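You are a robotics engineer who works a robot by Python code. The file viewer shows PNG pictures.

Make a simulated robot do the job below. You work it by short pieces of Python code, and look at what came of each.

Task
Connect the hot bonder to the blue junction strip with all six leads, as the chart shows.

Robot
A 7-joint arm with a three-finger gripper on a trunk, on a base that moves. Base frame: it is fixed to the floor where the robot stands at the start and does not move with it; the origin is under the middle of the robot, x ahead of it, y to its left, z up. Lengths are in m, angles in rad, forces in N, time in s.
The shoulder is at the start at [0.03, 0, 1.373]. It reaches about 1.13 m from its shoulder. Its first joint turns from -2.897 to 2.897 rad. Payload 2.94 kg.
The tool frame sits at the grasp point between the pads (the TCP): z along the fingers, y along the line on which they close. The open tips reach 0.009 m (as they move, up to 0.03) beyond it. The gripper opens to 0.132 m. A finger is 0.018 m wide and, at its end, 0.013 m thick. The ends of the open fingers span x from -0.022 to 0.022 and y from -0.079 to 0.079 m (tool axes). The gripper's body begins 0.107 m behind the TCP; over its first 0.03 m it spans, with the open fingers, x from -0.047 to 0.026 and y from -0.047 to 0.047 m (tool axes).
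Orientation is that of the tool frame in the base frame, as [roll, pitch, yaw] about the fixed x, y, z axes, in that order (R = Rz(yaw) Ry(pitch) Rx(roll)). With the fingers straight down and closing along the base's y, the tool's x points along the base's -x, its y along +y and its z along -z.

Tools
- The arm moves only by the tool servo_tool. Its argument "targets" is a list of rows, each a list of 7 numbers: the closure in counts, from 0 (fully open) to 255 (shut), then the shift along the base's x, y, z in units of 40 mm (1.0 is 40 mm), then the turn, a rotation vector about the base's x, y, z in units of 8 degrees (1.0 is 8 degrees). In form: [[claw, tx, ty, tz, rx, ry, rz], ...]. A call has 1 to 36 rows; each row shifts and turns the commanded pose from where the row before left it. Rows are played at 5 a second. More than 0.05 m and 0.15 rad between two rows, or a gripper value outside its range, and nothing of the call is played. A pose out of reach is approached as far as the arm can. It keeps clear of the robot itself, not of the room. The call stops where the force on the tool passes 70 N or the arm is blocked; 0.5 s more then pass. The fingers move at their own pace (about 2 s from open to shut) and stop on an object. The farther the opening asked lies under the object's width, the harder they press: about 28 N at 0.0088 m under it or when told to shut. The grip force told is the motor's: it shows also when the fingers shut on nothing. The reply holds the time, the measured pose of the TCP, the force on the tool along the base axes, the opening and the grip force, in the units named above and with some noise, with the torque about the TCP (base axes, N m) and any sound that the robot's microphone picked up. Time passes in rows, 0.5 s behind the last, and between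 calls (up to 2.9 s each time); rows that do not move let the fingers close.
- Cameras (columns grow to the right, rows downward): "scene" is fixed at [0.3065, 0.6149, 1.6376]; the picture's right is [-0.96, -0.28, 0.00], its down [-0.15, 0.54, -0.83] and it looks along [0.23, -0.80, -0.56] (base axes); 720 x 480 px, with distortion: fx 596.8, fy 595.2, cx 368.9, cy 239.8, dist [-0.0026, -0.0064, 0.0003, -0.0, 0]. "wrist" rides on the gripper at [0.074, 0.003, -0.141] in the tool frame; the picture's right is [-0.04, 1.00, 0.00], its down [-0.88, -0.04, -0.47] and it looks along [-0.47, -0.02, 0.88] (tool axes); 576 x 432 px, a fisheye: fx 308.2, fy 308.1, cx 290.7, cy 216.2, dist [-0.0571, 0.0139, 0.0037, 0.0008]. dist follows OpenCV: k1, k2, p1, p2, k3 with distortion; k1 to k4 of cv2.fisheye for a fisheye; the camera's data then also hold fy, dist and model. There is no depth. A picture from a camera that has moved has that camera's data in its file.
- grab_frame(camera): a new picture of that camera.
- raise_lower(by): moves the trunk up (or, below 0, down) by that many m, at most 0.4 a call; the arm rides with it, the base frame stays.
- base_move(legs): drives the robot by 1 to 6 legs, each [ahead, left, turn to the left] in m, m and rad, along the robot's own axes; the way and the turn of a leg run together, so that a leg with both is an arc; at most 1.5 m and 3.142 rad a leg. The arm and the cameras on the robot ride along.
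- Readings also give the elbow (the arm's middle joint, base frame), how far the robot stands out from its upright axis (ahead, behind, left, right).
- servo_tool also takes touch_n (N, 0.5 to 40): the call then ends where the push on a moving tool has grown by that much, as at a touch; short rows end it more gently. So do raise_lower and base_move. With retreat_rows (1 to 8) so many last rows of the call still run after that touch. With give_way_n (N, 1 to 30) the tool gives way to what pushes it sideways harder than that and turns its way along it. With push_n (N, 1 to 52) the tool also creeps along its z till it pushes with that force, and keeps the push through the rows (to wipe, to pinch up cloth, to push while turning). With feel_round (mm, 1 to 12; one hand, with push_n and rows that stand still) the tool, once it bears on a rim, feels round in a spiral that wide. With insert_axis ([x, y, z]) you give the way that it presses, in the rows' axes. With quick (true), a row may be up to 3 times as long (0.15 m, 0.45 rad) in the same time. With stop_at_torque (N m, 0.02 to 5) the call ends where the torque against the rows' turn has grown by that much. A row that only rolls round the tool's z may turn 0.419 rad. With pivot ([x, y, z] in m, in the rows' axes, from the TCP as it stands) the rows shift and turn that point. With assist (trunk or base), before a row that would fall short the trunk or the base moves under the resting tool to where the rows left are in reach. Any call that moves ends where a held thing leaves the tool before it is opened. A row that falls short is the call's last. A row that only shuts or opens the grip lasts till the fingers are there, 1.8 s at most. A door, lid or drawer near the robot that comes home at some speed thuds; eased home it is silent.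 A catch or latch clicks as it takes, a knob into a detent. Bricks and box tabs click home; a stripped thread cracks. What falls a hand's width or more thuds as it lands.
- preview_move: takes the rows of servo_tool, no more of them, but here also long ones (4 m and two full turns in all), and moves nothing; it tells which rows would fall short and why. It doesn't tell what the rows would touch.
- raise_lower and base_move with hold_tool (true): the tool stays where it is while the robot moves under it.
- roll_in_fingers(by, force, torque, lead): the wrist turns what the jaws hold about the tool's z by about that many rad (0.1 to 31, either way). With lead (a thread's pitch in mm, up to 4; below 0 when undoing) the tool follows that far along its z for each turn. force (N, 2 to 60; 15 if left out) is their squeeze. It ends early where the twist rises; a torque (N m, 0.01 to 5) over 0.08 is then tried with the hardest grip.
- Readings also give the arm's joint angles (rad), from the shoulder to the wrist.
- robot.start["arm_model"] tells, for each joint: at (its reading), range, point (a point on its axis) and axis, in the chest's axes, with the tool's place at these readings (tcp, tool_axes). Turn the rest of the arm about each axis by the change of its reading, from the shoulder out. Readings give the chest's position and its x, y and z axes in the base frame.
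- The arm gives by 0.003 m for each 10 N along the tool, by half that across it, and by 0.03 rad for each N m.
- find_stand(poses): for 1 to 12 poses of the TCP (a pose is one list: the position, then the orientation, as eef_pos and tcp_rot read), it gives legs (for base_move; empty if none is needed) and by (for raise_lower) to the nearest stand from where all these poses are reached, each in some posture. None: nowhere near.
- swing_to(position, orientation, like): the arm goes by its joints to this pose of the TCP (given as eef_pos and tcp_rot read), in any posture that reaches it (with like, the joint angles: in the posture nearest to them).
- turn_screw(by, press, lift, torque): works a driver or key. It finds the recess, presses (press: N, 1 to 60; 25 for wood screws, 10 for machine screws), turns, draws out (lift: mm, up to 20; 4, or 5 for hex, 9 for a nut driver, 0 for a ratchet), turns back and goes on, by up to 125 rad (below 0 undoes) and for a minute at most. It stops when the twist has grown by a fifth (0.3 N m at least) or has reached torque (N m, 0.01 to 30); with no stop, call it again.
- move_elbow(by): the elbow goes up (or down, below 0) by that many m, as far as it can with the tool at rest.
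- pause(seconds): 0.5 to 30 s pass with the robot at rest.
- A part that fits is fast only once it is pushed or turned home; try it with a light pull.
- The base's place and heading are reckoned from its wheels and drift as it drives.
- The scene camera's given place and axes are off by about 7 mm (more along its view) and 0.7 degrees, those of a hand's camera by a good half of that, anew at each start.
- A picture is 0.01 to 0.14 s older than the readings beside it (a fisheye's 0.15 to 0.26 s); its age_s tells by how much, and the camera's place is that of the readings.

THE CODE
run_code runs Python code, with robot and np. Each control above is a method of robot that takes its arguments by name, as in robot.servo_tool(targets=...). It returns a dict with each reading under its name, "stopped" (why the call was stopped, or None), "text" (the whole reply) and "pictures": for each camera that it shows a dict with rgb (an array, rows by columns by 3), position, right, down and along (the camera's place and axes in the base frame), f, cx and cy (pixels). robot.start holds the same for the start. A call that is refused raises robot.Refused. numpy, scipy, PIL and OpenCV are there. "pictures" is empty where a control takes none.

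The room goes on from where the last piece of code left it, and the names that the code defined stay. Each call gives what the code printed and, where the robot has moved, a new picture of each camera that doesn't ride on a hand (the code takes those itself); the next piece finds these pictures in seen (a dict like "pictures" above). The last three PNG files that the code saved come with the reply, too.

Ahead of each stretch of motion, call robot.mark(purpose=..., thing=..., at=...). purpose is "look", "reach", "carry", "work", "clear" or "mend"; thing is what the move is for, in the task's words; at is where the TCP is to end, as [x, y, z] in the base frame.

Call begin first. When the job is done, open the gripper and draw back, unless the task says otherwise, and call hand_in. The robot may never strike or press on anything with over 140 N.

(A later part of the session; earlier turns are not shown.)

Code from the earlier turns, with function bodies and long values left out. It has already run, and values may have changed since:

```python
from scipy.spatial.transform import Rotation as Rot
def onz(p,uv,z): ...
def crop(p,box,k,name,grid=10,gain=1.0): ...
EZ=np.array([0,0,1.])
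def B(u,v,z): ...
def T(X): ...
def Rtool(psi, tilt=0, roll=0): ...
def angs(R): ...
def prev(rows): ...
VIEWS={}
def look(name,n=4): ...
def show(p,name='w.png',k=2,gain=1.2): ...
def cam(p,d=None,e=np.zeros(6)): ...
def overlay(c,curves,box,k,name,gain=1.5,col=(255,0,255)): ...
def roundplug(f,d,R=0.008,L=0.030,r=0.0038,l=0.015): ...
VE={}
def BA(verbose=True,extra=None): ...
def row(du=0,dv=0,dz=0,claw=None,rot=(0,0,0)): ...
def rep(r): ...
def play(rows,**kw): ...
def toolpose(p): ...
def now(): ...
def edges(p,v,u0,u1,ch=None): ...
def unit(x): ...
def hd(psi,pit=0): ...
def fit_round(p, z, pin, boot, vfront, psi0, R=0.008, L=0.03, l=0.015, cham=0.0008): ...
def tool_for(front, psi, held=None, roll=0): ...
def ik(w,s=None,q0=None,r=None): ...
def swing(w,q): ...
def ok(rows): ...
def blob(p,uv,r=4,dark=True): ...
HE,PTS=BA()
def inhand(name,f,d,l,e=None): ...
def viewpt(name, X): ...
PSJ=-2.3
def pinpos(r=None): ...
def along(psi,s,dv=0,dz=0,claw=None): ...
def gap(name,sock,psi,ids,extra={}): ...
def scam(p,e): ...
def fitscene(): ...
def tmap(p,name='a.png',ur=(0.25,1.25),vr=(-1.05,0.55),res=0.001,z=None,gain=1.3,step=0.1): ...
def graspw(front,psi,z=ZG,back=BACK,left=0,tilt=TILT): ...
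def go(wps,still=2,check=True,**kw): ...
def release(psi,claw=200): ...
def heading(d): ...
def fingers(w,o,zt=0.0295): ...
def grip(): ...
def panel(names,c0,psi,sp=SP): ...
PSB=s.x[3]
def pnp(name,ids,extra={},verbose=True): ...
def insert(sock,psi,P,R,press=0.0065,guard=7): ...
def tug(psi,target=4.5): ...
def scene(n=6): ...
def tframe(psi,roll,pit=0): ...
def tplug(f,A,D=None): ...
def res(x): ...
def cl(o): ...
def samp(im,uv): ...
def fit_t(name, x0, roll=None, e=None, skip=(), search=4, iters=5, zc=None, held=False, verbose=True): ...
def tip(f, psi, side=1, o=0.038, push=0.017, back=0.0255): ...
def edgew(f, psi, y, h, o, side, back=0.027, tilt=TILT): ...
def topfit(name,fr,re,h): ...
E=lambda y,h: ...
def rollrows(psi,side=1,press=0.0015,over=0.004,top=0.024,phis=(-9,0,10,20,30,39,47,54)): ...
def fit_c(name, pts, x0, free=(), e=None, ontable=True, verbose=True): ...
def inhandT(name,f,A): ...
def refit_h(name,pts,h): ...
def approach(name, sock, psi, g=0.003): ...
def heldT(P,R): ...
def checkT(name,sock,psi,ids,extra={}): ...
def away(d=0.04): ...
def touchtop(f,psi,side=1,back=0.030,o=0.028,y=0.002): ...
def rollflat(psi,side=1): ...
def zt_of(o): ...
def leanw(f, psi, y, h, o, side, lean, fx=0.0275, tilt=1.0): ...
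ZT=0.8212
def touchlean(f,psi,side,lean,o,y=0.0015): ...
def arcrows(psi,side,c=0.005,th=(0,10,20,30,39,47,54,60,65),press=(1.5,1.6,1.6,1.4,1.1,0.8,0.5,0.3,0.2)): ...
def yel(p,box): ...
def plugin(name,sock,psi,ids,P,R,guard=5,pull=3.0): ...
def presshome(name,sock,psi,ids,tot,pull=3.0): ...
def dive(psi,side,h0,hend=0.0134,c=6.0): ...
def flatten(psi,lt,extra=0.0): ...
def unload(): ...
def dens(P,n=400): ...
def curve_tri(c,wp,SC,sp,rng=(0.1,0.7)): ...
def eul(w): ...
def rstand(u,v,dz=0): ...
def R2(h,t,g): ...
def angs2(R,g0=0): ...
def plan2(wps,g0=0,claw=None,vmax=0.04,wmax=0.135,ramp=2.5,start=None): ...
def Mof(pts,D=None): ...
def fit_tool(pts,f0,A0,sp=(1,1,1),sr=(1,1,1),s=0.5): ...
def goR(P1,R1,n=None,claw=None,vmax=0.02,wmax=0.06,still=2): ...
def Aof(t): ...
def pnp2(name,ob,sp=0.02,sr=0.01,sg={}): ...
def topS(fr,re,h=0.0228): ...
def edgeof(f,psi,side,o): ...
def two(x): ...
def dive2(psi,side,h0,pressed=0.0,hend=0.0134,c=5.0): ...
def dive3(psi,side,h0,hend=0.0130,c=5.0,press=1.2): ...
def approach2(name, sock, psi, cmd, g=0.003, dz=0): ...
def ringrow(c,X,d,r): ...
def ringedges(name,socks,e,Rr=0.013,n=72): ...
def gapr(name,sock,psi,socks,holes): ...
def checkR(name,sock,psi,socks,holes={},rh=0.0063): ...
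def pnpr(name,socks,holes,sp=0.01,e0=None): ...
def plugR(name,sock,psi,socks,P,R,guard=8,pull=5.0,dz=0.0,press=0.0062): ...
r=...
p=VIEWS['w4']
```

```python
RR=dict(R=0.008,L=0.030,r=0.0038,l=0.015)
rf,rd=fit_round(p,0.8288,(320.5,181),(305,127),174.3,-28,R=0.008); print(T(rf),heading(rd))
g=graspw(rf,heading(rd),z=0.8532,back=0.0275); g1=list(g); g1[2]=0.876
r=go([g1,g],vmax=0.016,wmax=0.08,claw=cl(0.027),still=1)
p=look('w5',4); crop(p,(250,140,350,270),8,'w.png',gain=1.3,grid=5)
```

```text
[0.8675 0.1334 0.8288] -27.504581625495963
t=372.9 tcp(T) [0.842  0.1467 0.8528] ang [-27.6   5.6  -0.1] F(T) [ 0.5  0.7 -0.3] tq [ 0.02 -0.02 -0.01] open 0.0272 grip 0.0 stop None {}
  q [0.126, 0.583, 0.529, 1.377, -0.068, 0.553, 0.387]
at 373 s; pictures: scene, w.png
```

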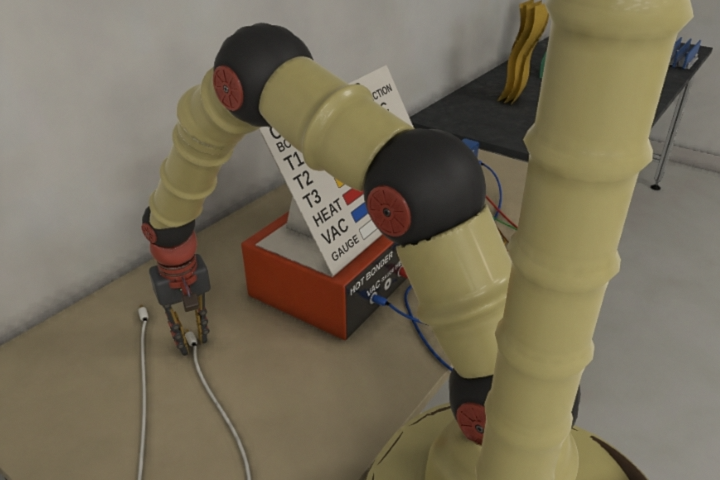

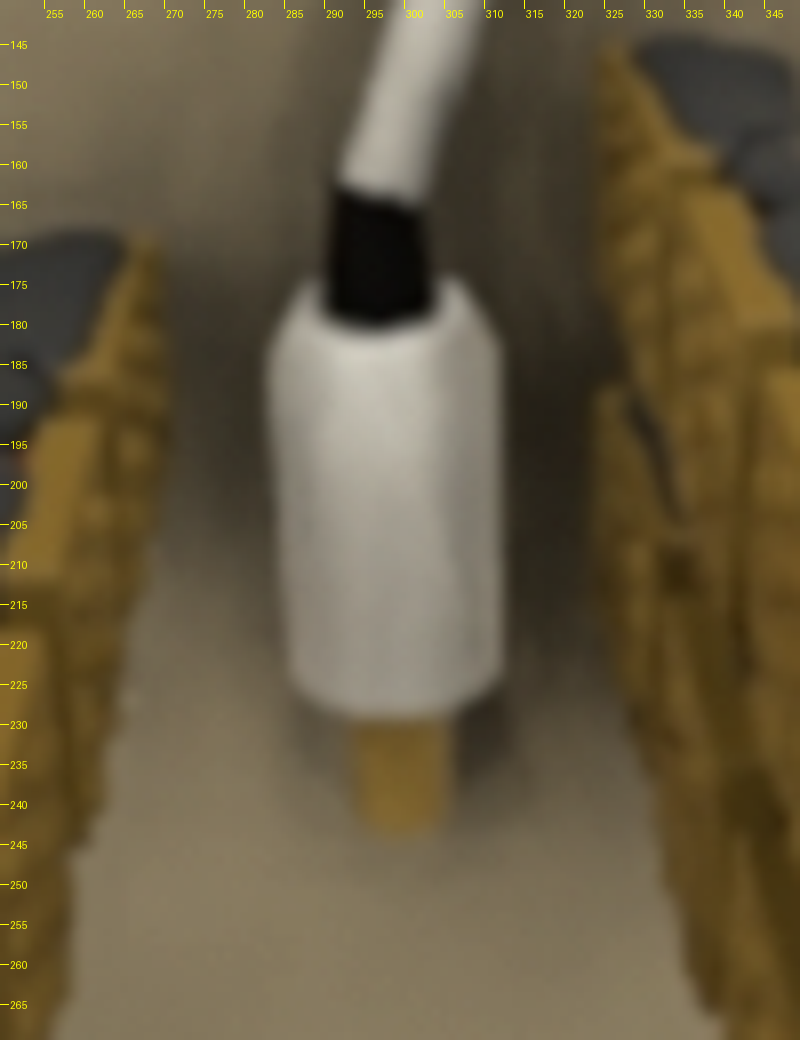

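```python
r=play([along(-27.5,-0.001,0.0003,claw=cl(0.022))]+[row(claw=255)]*3); p=look('w6',6); crop(p,(250,140,350,270),8,'w.png',gain=1.3,grid=5)
```

```text
t=374.4 tcp(T) [0.8417 0.1477 0.8539] ang [-27.6   5.5  -0.3] F(T) [-0.3  0.3 -0.1] tq [-0.   -0.03 -0.02] open 0.0155 grip 27.8 stop None {'mean force': [0.02, -0.43, -0.13]}
at 374 s; pictures: scene, w.png
```

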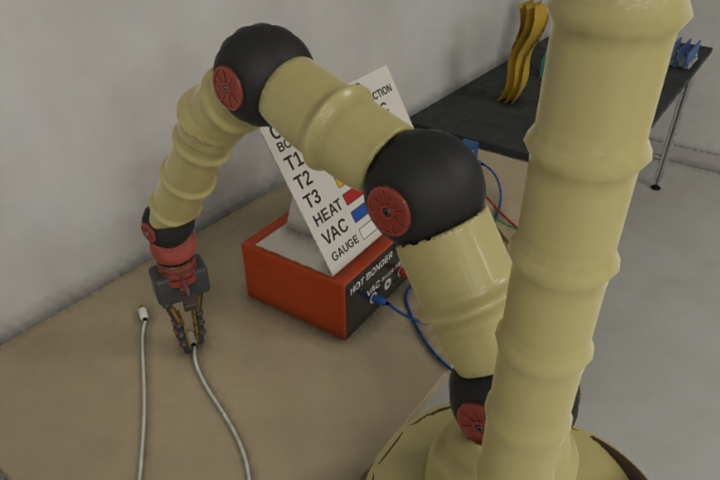

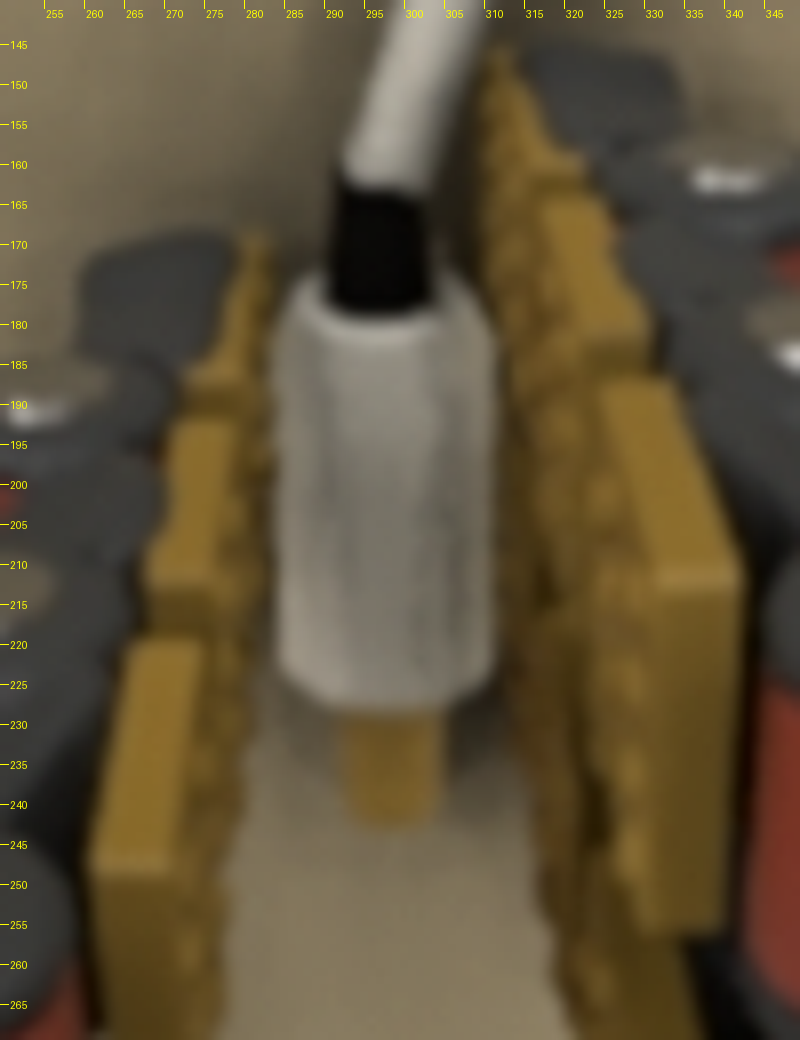

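```python
p=VIEWS['w6']; f,d=fit_round(p,0.8286,(298.5,237),(296.8,171),228.7,-27.5,R=0.008); HELD=inhand('w6',f,d,RR['l']); HELD['f']=HELD['f']-0.0005*HELD['d']; print(HELD)
print('margin',HELD['f']@HELD['d']-np.array([-0.022,0,0.0296])@HELD['d'])
c=cam(VIEWS['w4']); k1=onz(c,(187,263),ZT); k2=onz(c,(12.5,110),ZT); print('corners',T(k1),T(k2))
c=cam(VIEWS['r4']); print('before',T(onz(c,(16,114),ZT)))
off=B(0.8636,-0.0305,ZT)-k1; off[2]=0; print('drift',T(off))
off=np.clip(off,-0.012,0.012)
tg=tool_for(PTS['GAUGE']-off-hd(PSB)*(HELD['l']+0.028)+EZ*0.003,PSB); print(np.round(tg,3))
robot.mark(purpose='carry',thing='white lead to GAUGE',at=[float(x) for x in B(*tg[:3])])
r=go([(0.825,0.14,0.92,-34,5,0),(0.71,0.08,1.04,-55,3,0),(0.57,0.0,1.05,-65,2,0),(0.525,-0.12,1.0,-45,3,0),(0.525,tg[1]+0.005,0.935,-10,5,0),tg],wmax=0.135)
if r:
    p=look('w7',6); show(p,'w.png',2,1.3)
```

```text
{'f': array([-0.0248, -0.    ,  0.0278]), 'd': array([-0.9954, -0.0024,  0.0959]), 'up': array([-0.0959, -0.0056, -0.9954]), 'l': 0.015}
margin 0.0026439336395472565
corners [ 0.8567 -0.03    0.8212] [ 0.6017 -0.0254  0.8212]
before [ 0.6042 -0.0232  0.8212]
drift [ 0.0069 -0.0005  0.    ]
[ 0.525 -0.177  0.894 -0.465  5.5   -0.319]
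t=379.4 tcp(T) [ 0.525  -0.178   0.8922] ang [-0.5  5.8 -0.4] F(T) [ 0.3 -0.2 -0.5] tq [-0.    0.01  0.03] open 0.016 grip 27.2 stop None {'mean force': [0.09, 0.2, -0.71]}
  q [0.935, 0.293, 0.648, 1.644, 0.173, 0.496, -1.101]
at 379 s; pictures: scene, w.png
```

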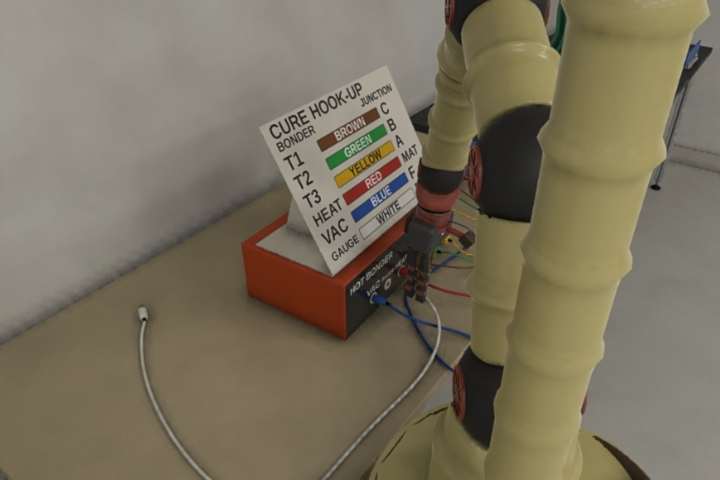

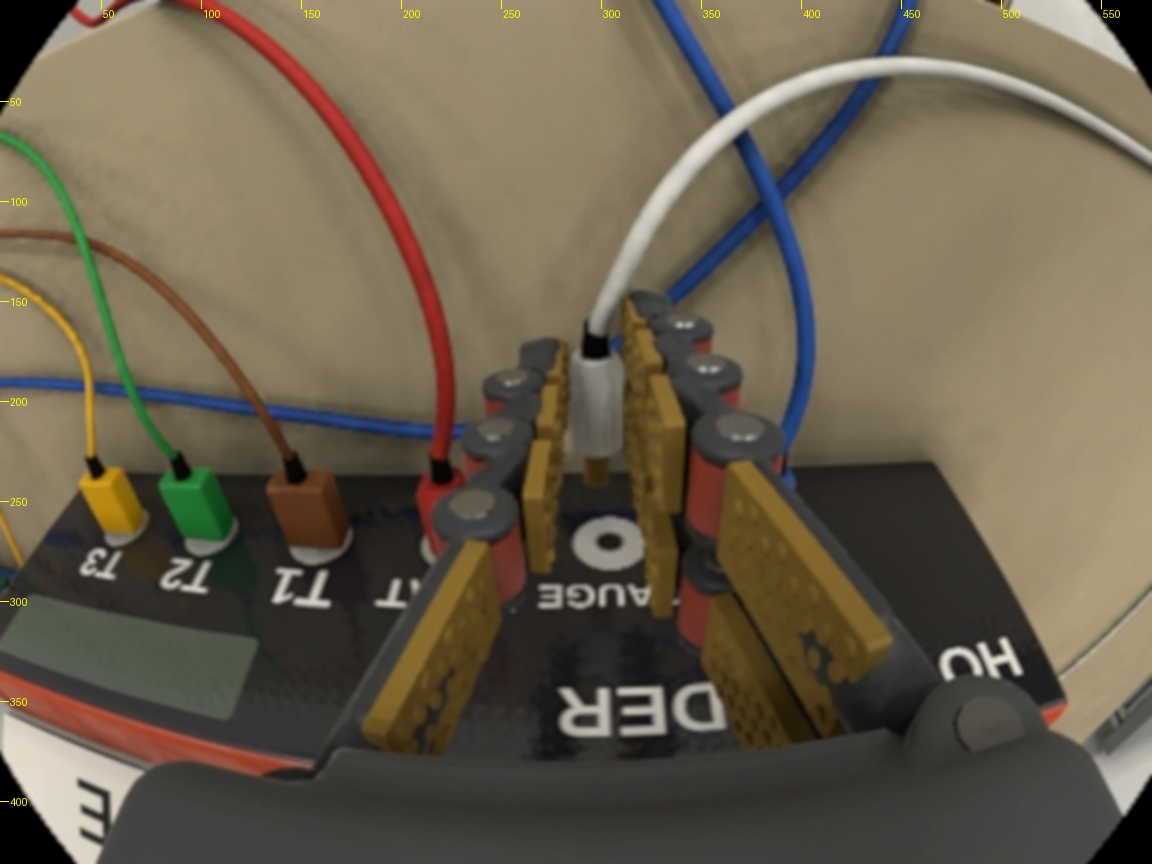

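```python
SK=['GAUGE','HEAT','T1','T2','T3']; p=VIEWS['w7']; P,R=gapr('w7','GAUGE',PSB,SK,{'GAUGE':blob(p,(304.5,270.5),7)})
e=VE['w7']; w=tool_for(PTS['GAUGE']-hd(PSB)*(HELD['l']+0.003),PSB); Rw=Rot.from_rotvec(e[3:]).as_matrix().T@Rtool(*w[3:])
r=go([list(np.array(w[:3])-T(e[:3]))+list(angs(Rw))],vmax=0.008,wmax=0.04,still=3)
if r:
    p=look('w8',6); P,R=checkR('w8','GAUGE',PSB,SK,rh=0.0042)
```

```text
pnp w7 dP [ 6.5 -3.2  0.3] dR [-0.   -0.01 -0.  ] sd [1.9 0.7 2. ] {'GAUGE': [-0.0, 0.0]}
rings {'GAUGE': 54, 'HEAT': 8, 'T1': 16, 'T2': 18, 'T3': 8} dP [ 6.  -3.8  0.4] dR [ 0.15 -0.03  0.27] rms 0.17
front face: along -44.0, left -4.0, up 1.8 mm dir [-0.3  0.4]
t=381.9 tcp(T) [ 0.5499 -0.1729  0.8913] ang [-0.5  5.7 -0.3] F(T) [-0.2  0.4  0. ] tq [ 0.04 -0.02 -0.01] open 0.016 grip 28.6 stop None {'mean force': [-0.06, -0.08, -0.1]}
  q [0.892, 0.319, 0.637, 1.616, 0.164, 0.506, -1.049]
rings {'GAUGE': 5, 'HEAT': 17, 'T1': 17, 'T2': 15, 'T3': 9} dP [ 6.3 -5.2  0.9] dR [ 0.2  -0.04  0.14] rms 0.13
front face: along -18.9, left 0.1, up 1.3 mm dir [-0.5  0.2]
at 382 s; pictures: scene, a.png
```

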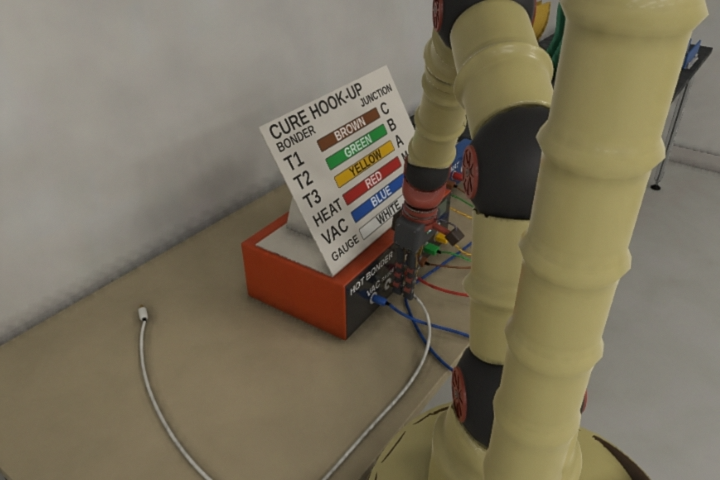

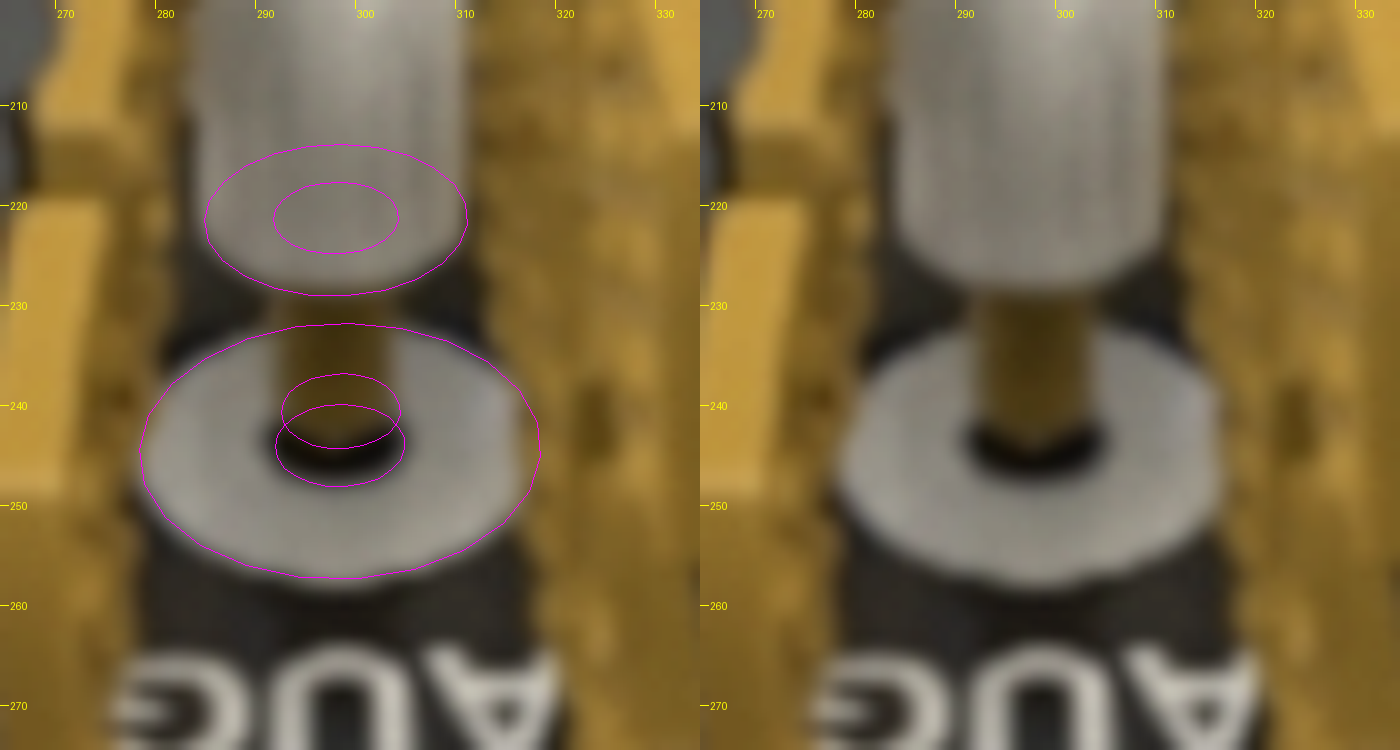

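```python
print(plugR('w9','GAUGE',PSB,SK,P,R,dz=0.0007,press=0.0066))
```

```text
t=383.7 tcp(T) [ 0.5572 -0.1735  0.8905] ang [-1.   5.4 -0.3] F(T) [ 0.6 -1.4 -1.8] tq [-0.04  0.06 -0.09] open 0.016 grip 27.8 stop stopped in row 6: the force on the tool changed by as much as was asked; the commanded pose now lies on the row's line, as far along as the tool got {}
rings {'GAUGE': 0, 'HEAT': 22, 'T1': 18, 'T2': 18, 'T3': 9} dP [ 6.6 -4.2  0.4] dR [ 0.15 -0.03  0.36] rms 0.13
front face: along -11.4, left 0.5, up -0.1 mm dir [-0.8 -0.1]
False
at 384 s; pictures: scene, a.png
```

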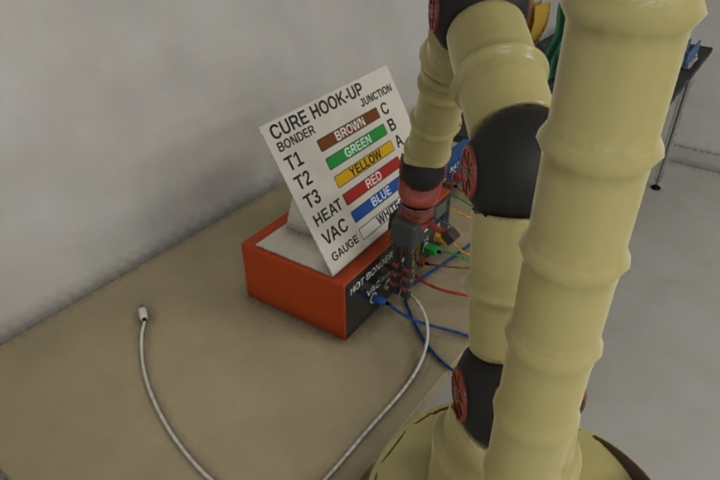

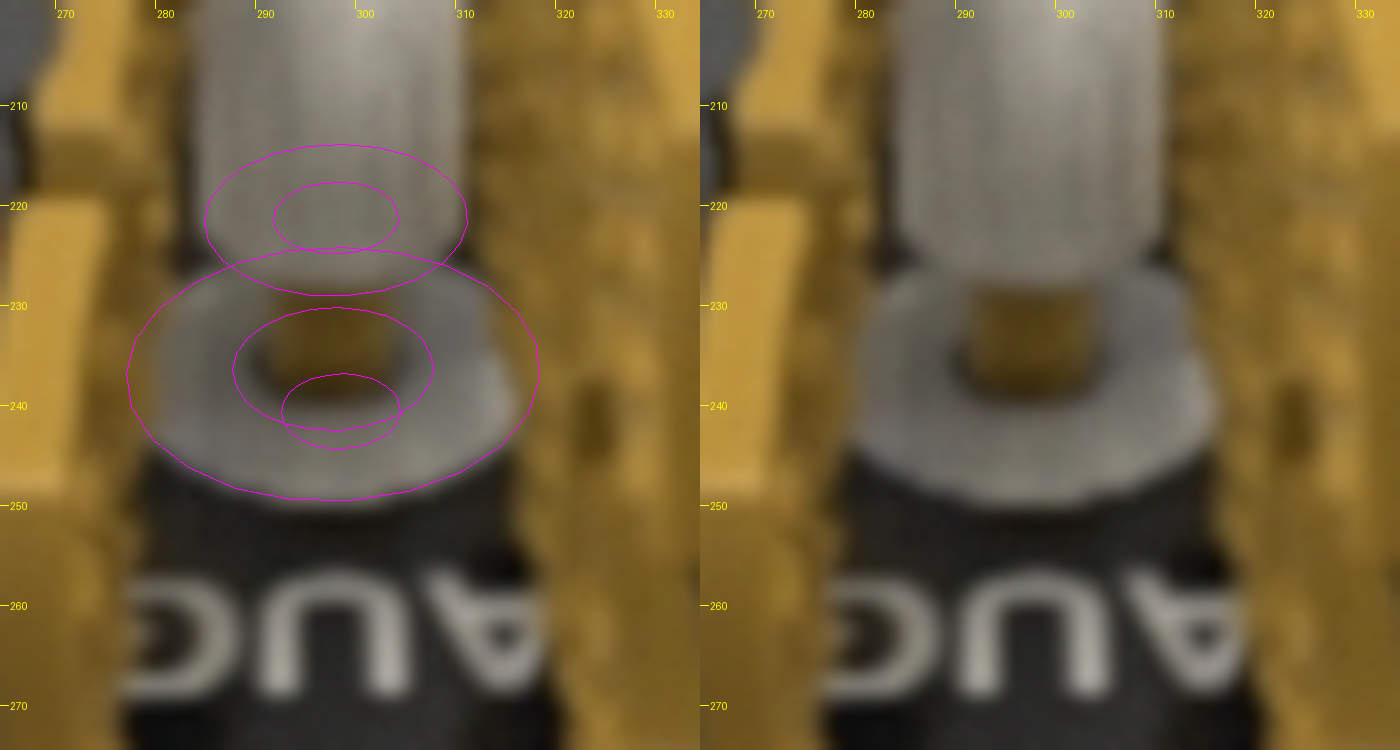

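```python
tot=0.0114+0.0066
r=play([along(PSB,tot*0.1,-0.0005,-0.0006)]+[along(PSB,tot*k) for k in (0.18,0.2,0.18,0.14,0.1,0.1)]+[row()]*2); okk='snap' in str(r.get('heard'))
p=look('w10',3); checkR('w10','GAUGE',PSB,SK,rh=0.0042)
if okk:
    print('pull',tug(PSB,5.0)); p=look('w11',3); checkR('w11','GAUGE',PSB,SK,rh=0.0042)
SC=scene(8); crop(SC,(120,295,170,335),18,'s.png',gain=1.3,grid=5)
```

```text
t=385.6 tcp(T) [ 0.5709 -0.1751  0.8904] ang [-0.9  4.9 -0.3] F(T) [-13.   -4.3   2.4] tq [-0.13  0.21 -0.09] open 0.016 grip 27.6 stop None {'mean force': [-12.9, 0.44, 1.55], 'heard': 'snap'}
rings {'GAUGE': 0, 'HEAT': 27, 'T1': 14, 'T2': 16, 'T3': 8} dP [ 4.8 -2.4  0.5] dR [ 0.14 -0.04  0.14] rms 0.12
front face: along 0.3, left 0.6, up -0.3 mm dir [-0.9 -0.5]
t=386.7 tcp(T) [ 0.5706 -0.1751  0.89  ] ang [-0.9  5.6 -0.3] F(T) [ 5.4 -2.5 -1.2] tq [-0.04 -0.07 -0.05] open 0.016 grip 28.2 stop None {'mean force': [3.37, -3.48, -0.64]}
pull 5.416519704923224
rings {'GAUGE': 0, 'HEAT': 32, 'T1': 19, 'T2': 19, 'T3': 8} dP [ 4.9 -2.4  0.4] dR [ 0.11 -0.04  0.23] rms 0.17
front face: along 0.3, left 0.6, up -0.5 mm dir [-0.8  0.2]
at 387 s; pictures: scene, a.png, s.png
```

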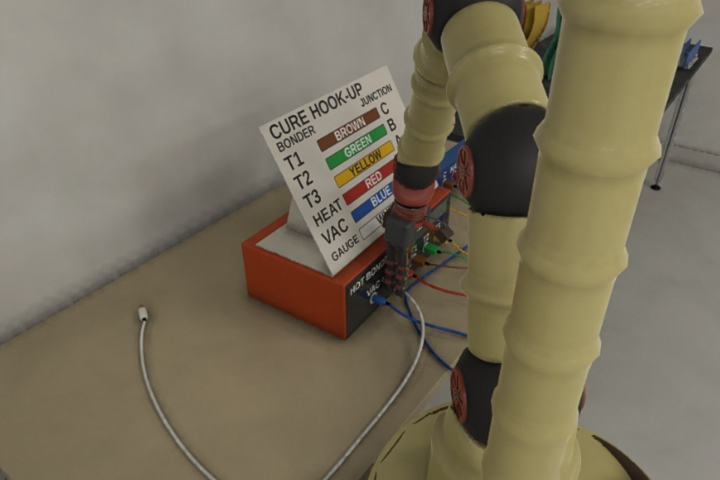

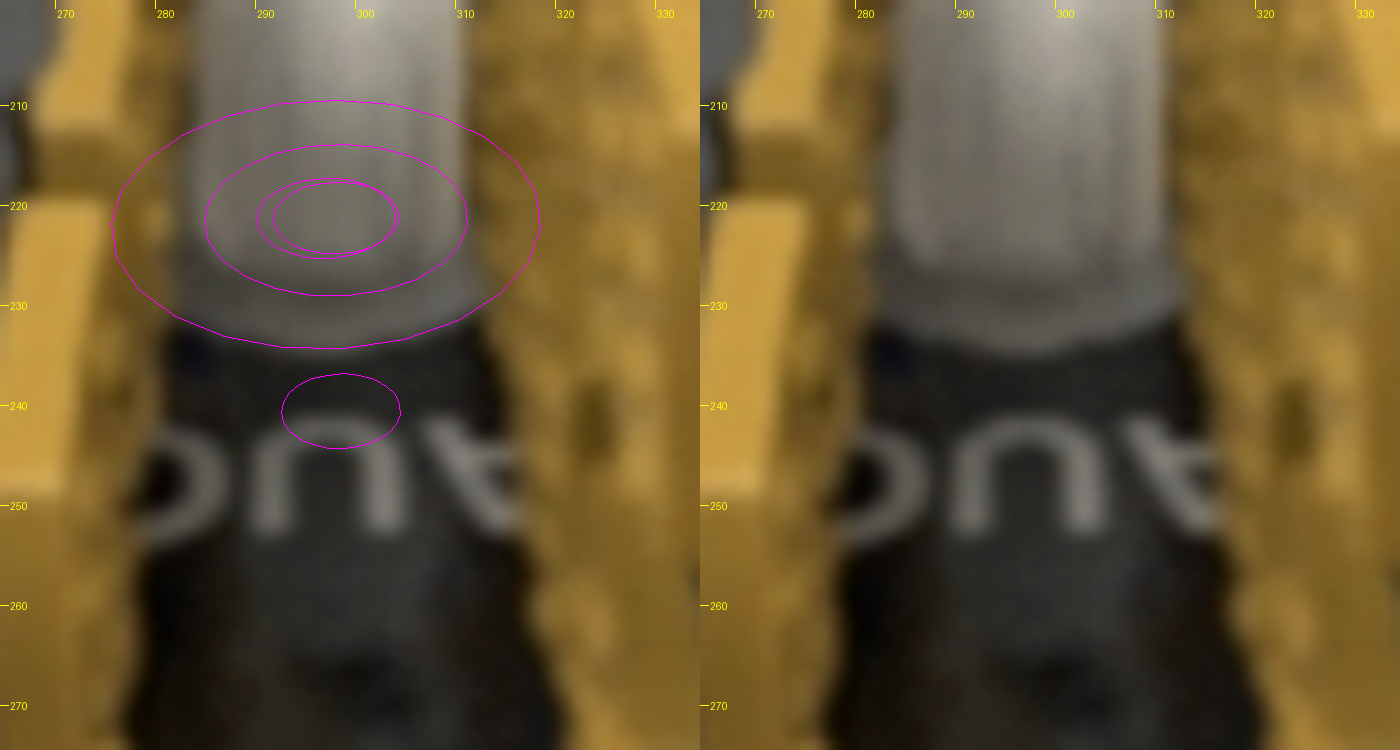

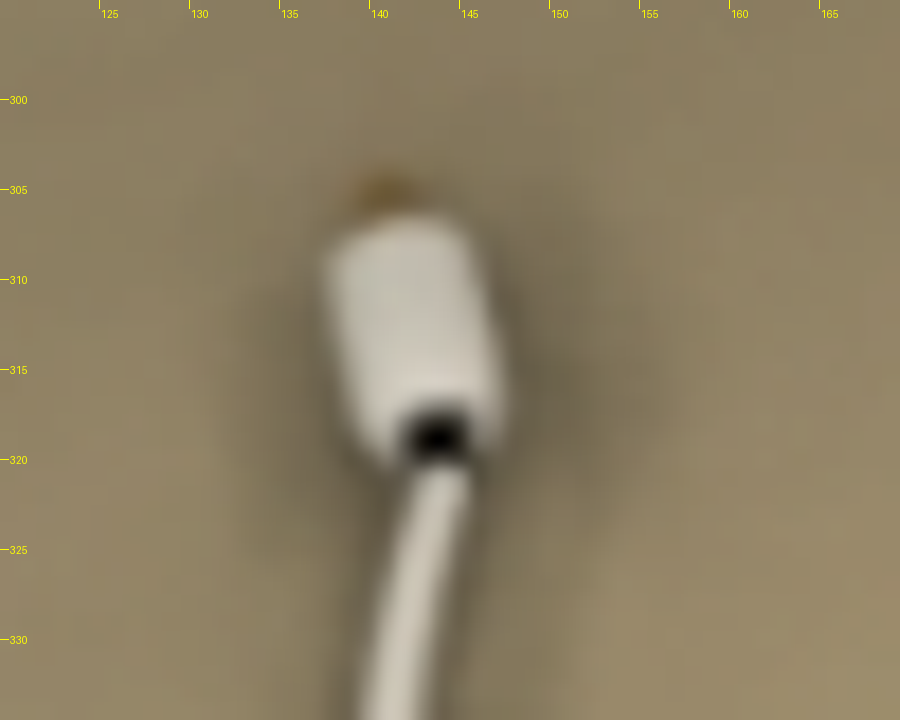

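```python
a=onz(SC,(141.6,309),ZT+0.008); b=onz(SC,(143.8,318.8),ZT+0.008); pr=heading(a-b); print(T(a),T(b),pr)
release(PSB,cl(0.025))
hv=graspw(a+B(-0.006,0.005,0),pr,z=0.885); print(np.round(hv,3))
robot.mark(purpose='reach',thing='white lead, second plug',at=[float(x) for x in B(hv[0],hv[1],0.855)])
r=go([away(0.045),(0.535,-0.08,0.965,-3,5,0),(0.60,0.09,0.96,-10,5,0),(0.87,0.15,0.925,pr+5,6,0),hv],claw=cl(0.029),cwin=(0.3,0.8))
if r:
    p=look('x1',6); crop(p,(250,120,350,250),8,'a.png',gain=1.3,grid=5)
```

```text
[1.006  0.129  0.8292] [0.978  0.147  0.8292] -32.70954514791373
t=387.9 tcp(T) [ 0.5699 -0.1744  0.8899] ang [-0.9  5.5 -0.2] F(T) [0.1 0.6 0.6] tq [ 0.03 -0.01 -0.03] open 0.0246 grip 0.1 stop None {'mean force': [0.6, -0.41, -0.1]}
[  0.977   0.149   0.885 -32.71    6.      0.   ]
t=393.4 tcp(T) [0.9777 0.1505 0.8866] ang [-32.4   6.1  -0.3] F(T) [-0.  -0.9  0.8] tq [0.01 0.03 0.03] open 0.0282 grip 0.1 stop None {'mean force': [0.1, -0.03, -0.23]}
  q [0.093, 0.867, 0.347, 0.969, -0.066, 0.857, 0.49]
at 393 s; pictures: scene, a.png
```

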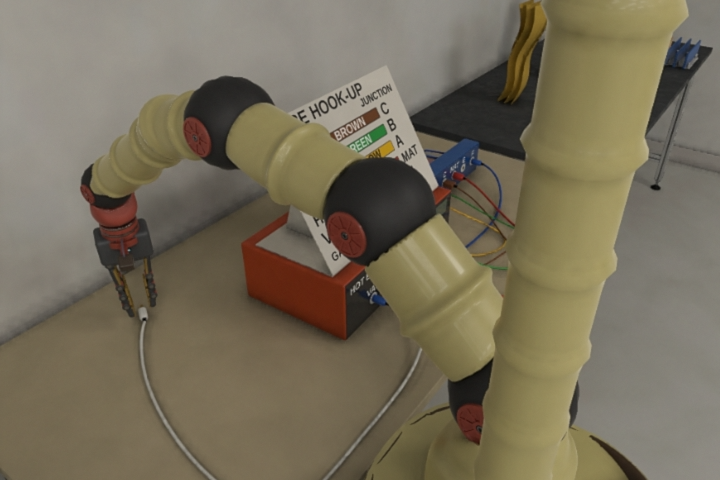

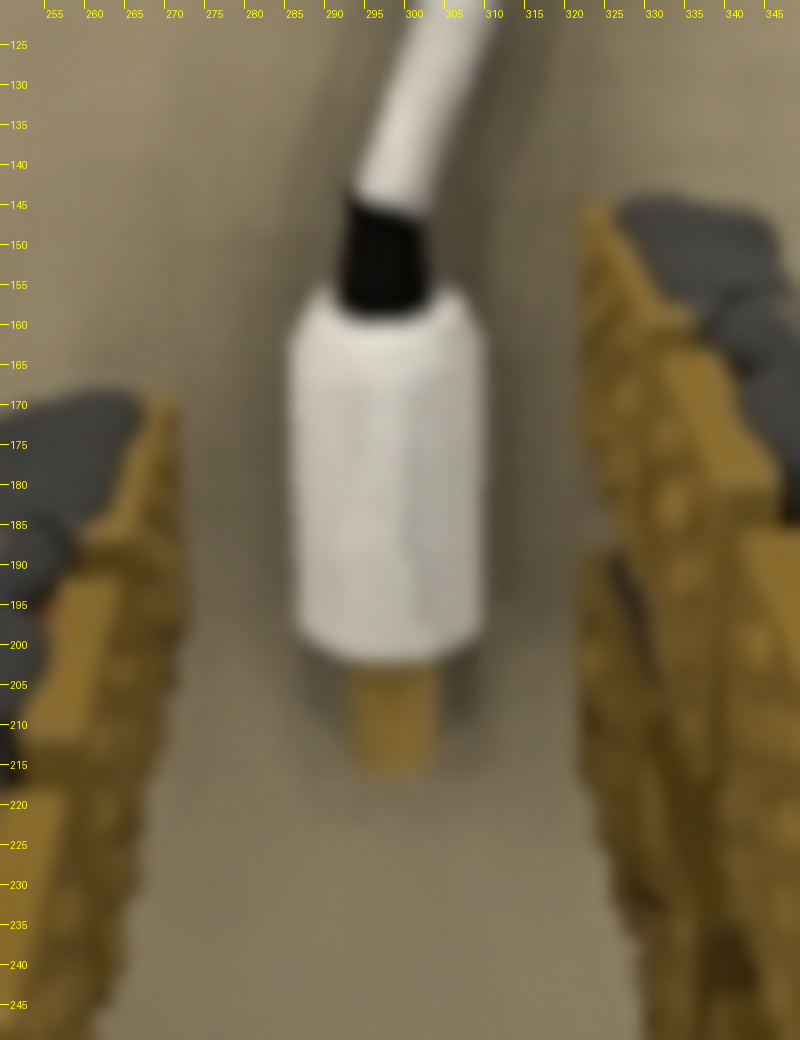

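```python
p=VIEWS['x1']; rf,rd=fit_round(p,0.8286,(298.7,210),(297.6,152),202.4,pr,R=0.008); print(T(rf),heading(rd))
g=graspw(rf,heading(rd),z=0.854,back=0.0288)
r=go([g],vmax=0.012,wmax=0.04,claw=cl(0.0245),still=1)
if r:
    r=play([row(claw=255)]*3); p=look('x2',6); crop(p,(250,140,350,270),8,'w.png',gain=1.3,grid=5)
```

```text
[1.0039 0.1345 0.8286] -32.88165492025256
t=394.6 tcp(T) [0.9779 0.1479 0.8539] ang [-33.    6.1   0. ] F(T) [ 0.1 -0.5  0. ] tq [0.04 0.   0.02] open 0.0245 grip 0.1 stop None {}
  q [0.094, 0.915, 0.356, 0.946, -0.063, 0.824, 0.496]
t=396.0 tcp(T) [0.9782 0.1479 0.8543] ang [-33.    6.1   0. ] F(T) [ 0.4  0.  -1. ] tq [-0.03  0.04 -0.03] open 0.0157 grip 28.1 stop None {'mean force': [0.12, 0.14, 0.17]}
at 396 s; pictures: scene, w.png
```

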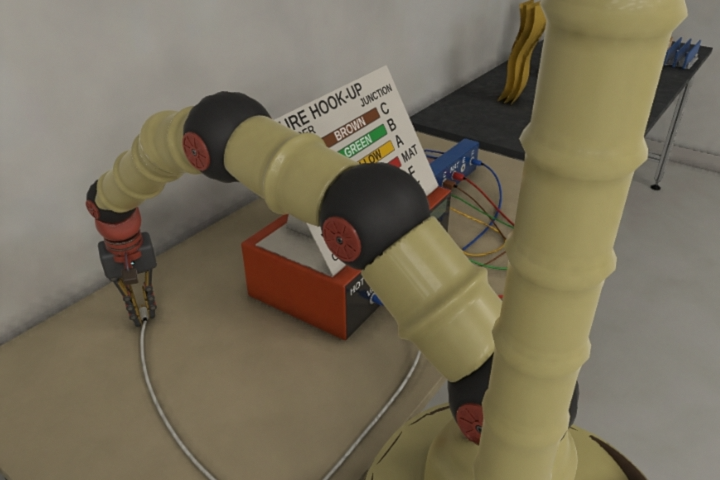

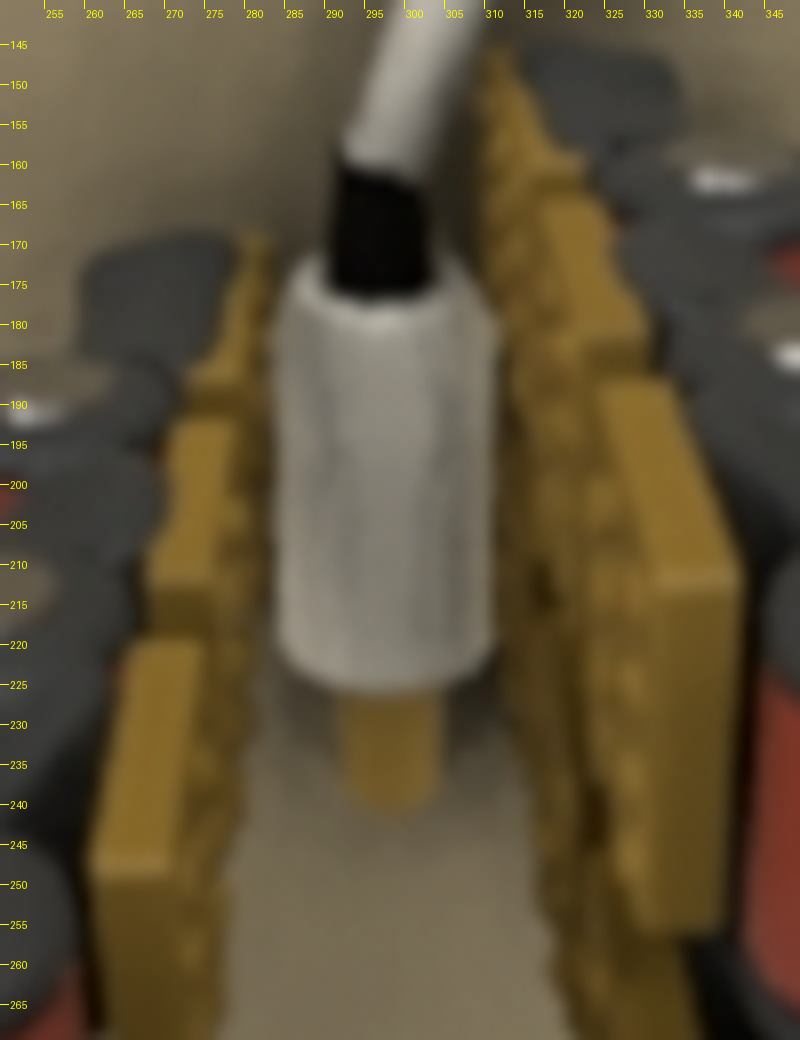

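```python
p=VIEWS['x2']; f,d=fit_round(p,0.8284,(298.2,235),(296.7,169),226.4,-33,R=0.008); HELD=inhand('x2',f,d,RR['l']); HELD['f']=HELD['f']-0.0006*HELD['d']; print(HELD)
print('margin',HELD['f']@HELD['d']-np.array([-0.022,0,0.0296])@HELD['d'])
robot.mark(purpose='carry',thing='white lead to E',at=[float(x) for x in B(0.635,-0.752,0.892)])
r=go([(0.955,0.15,0.93,-36,6,0),(0.80,0.15,1.09,-50,6,0),(0.64,0.13,1.17,-62,4,0)],still=0)
if r:
    r=robot.base_move(legs=[[-0.088,-0.22,0.0],[0.004,-0.19,0.012]]); rep(r); print('base',T(list(r['robot x, y, heading'][:2])+[0]),r['robot x, y, heading'][2])
    SC=scene(4); crop(SC,(330,130,600,450),3,'s.png',gain=1.6)
```

```text
{'f': array([-0.0235, -0.0002,  0.0285]), 'd': array([-0.9944, -0.0053,  0.1058]), 'up': array([-0.1058,  0.0006, -0.9944]), 'l': 0.015}
margin 0.0014125346298775147
t=399.5 tcp(T) [0.6411 0.1299 1.1692] ang [-61.9   3.7  -0. ] F(T) [ 0.1 -0.5 -0.4] tq [ 0.01  0.04 -0.01] open 0.0157 grip 28.5 stop None {}
  q [0.22, -0.15, 0.429, 1.803, -0.056, 1.016, 0.86]
t=402.8 tcp(T) [ 0.5444 -0.278   1.17  ] ang [-61.1   3.8  -0.1] F(T) [ 0.2  0.5 -0.1] tq [-0.04 -0.01  0.01] open 0.0157 grip 27.8 stop None {}
base [ 0.069  -0.1589  0.    ] -0.318
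at 403 s; pictures: scene, s.png
```

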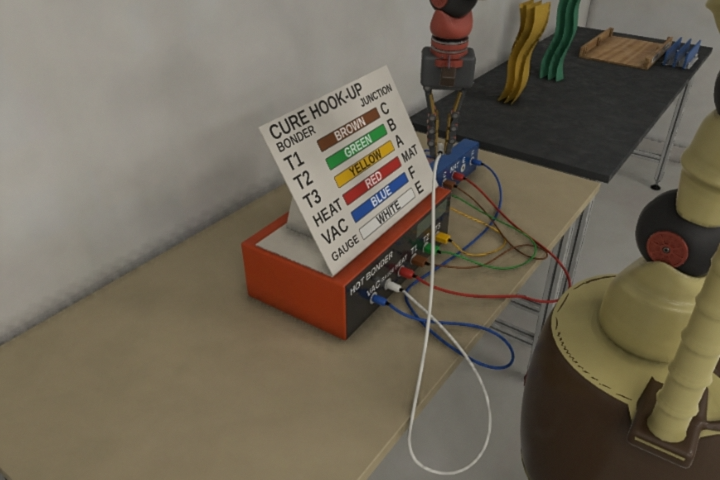

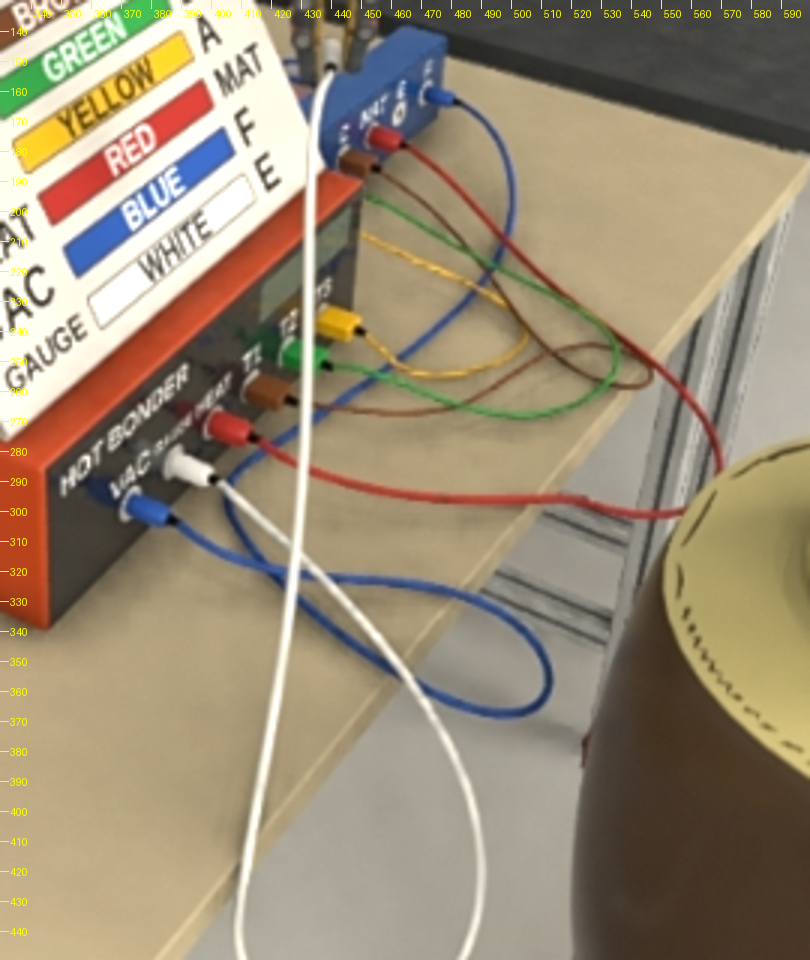

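```python
r=go([(0.51,-0.38,1.25,-45,4,0),(0.46,-0.56,1.25,-15,4,0)],vmax=0.03,still=1)
SC=scene(4); crop(SC,(330,60,620,450),3,'s.png',gain=1.6)
```

```text
t=407.2 tcp(T) [ 0.4631 -0.5639  1.2499] ang [-15.1   4.1   0.3] F(T) [ 0.9 -0.  -1.1] tq [-0.04 -0.03 -0.02] open 0.0157 grip 28.2 stop None {}
  q [0.841, 0.014, 0.318, 1.538, 0.047, 1.211, -0.607]
at 408 s; pictures: scene, s.png
```

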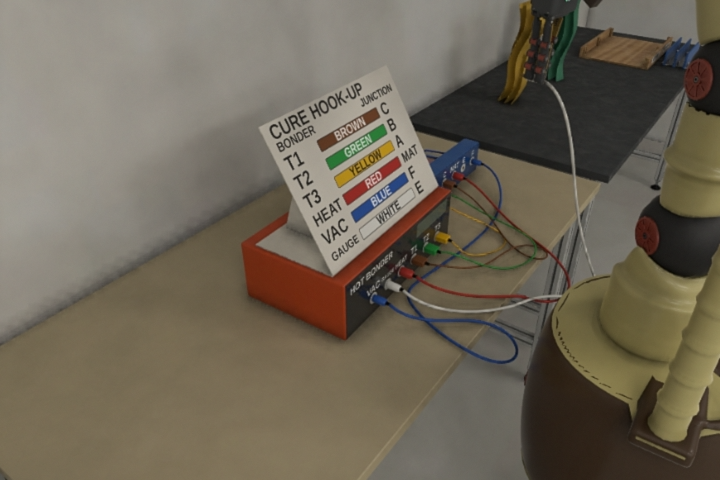

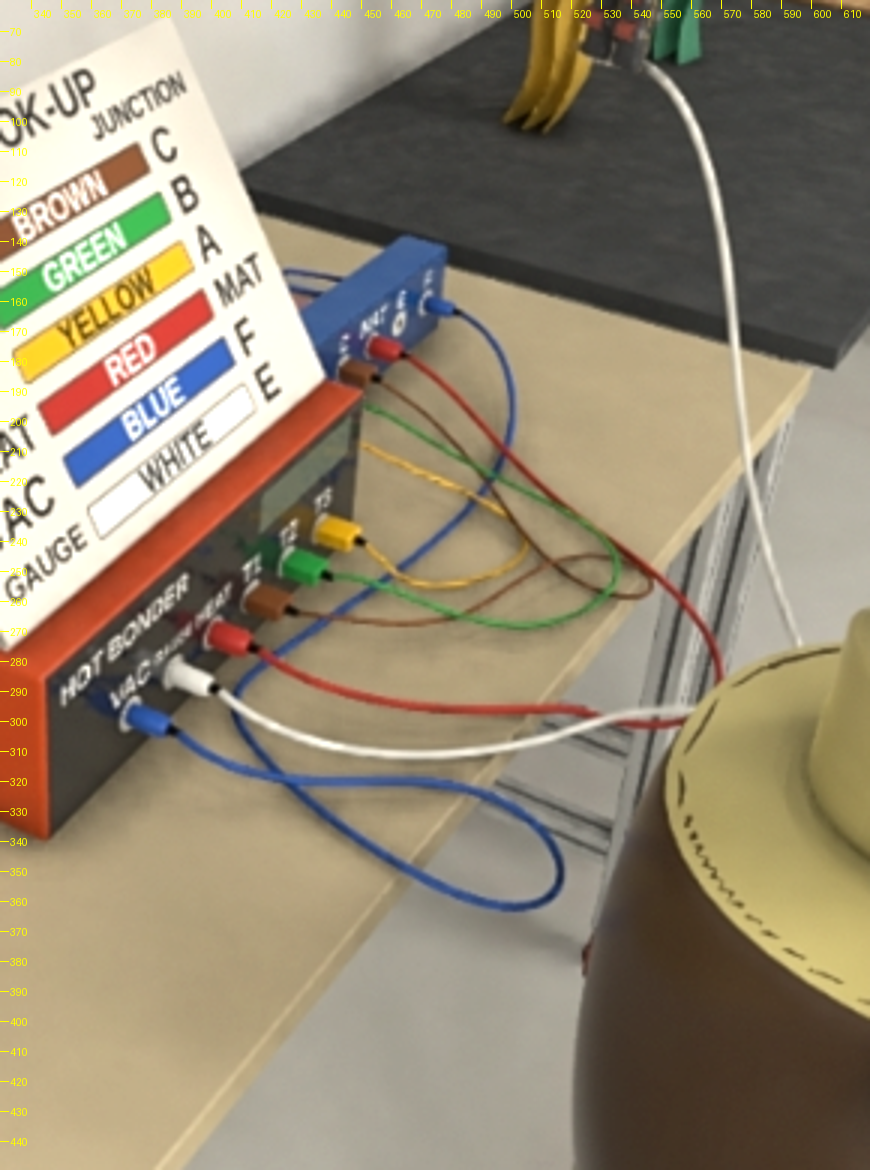

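```python
tg=tool_for(PTS['E']-B(0.005,0,0)-hd(PSJ)*(HELD['l']+0.028)+EZ*0.003,PSJ); print(np.round(tg,3))
r=go([(0.51,-0.69,1.13,-6,5,0),(0.595,tg[1]+0.002,0.96,-2,6,0),tg])
if r:
    p=look('x3',6); show(p,'w.png',2,1.3)
```

```text
[ 0.625 -0.752  0.894 -1.998  6.073  0.034]
t=411.7 tcp(T) [ 0.6233 -0.7481  0.8934] ang [-2.1  6.1 -0.1] F(T) [-0.3  0.1 -1.2] tq [-0.03  0.01 -0.01] open 0.0157 grip 27.9 stop None {'mean force': [-0.38, 0.18, -0.48]}
  q [0.853, 0.869, 0.349, 0.944, 0.101, 0.901, -0.89]
at 412 s; pictures: scene, w.png
```

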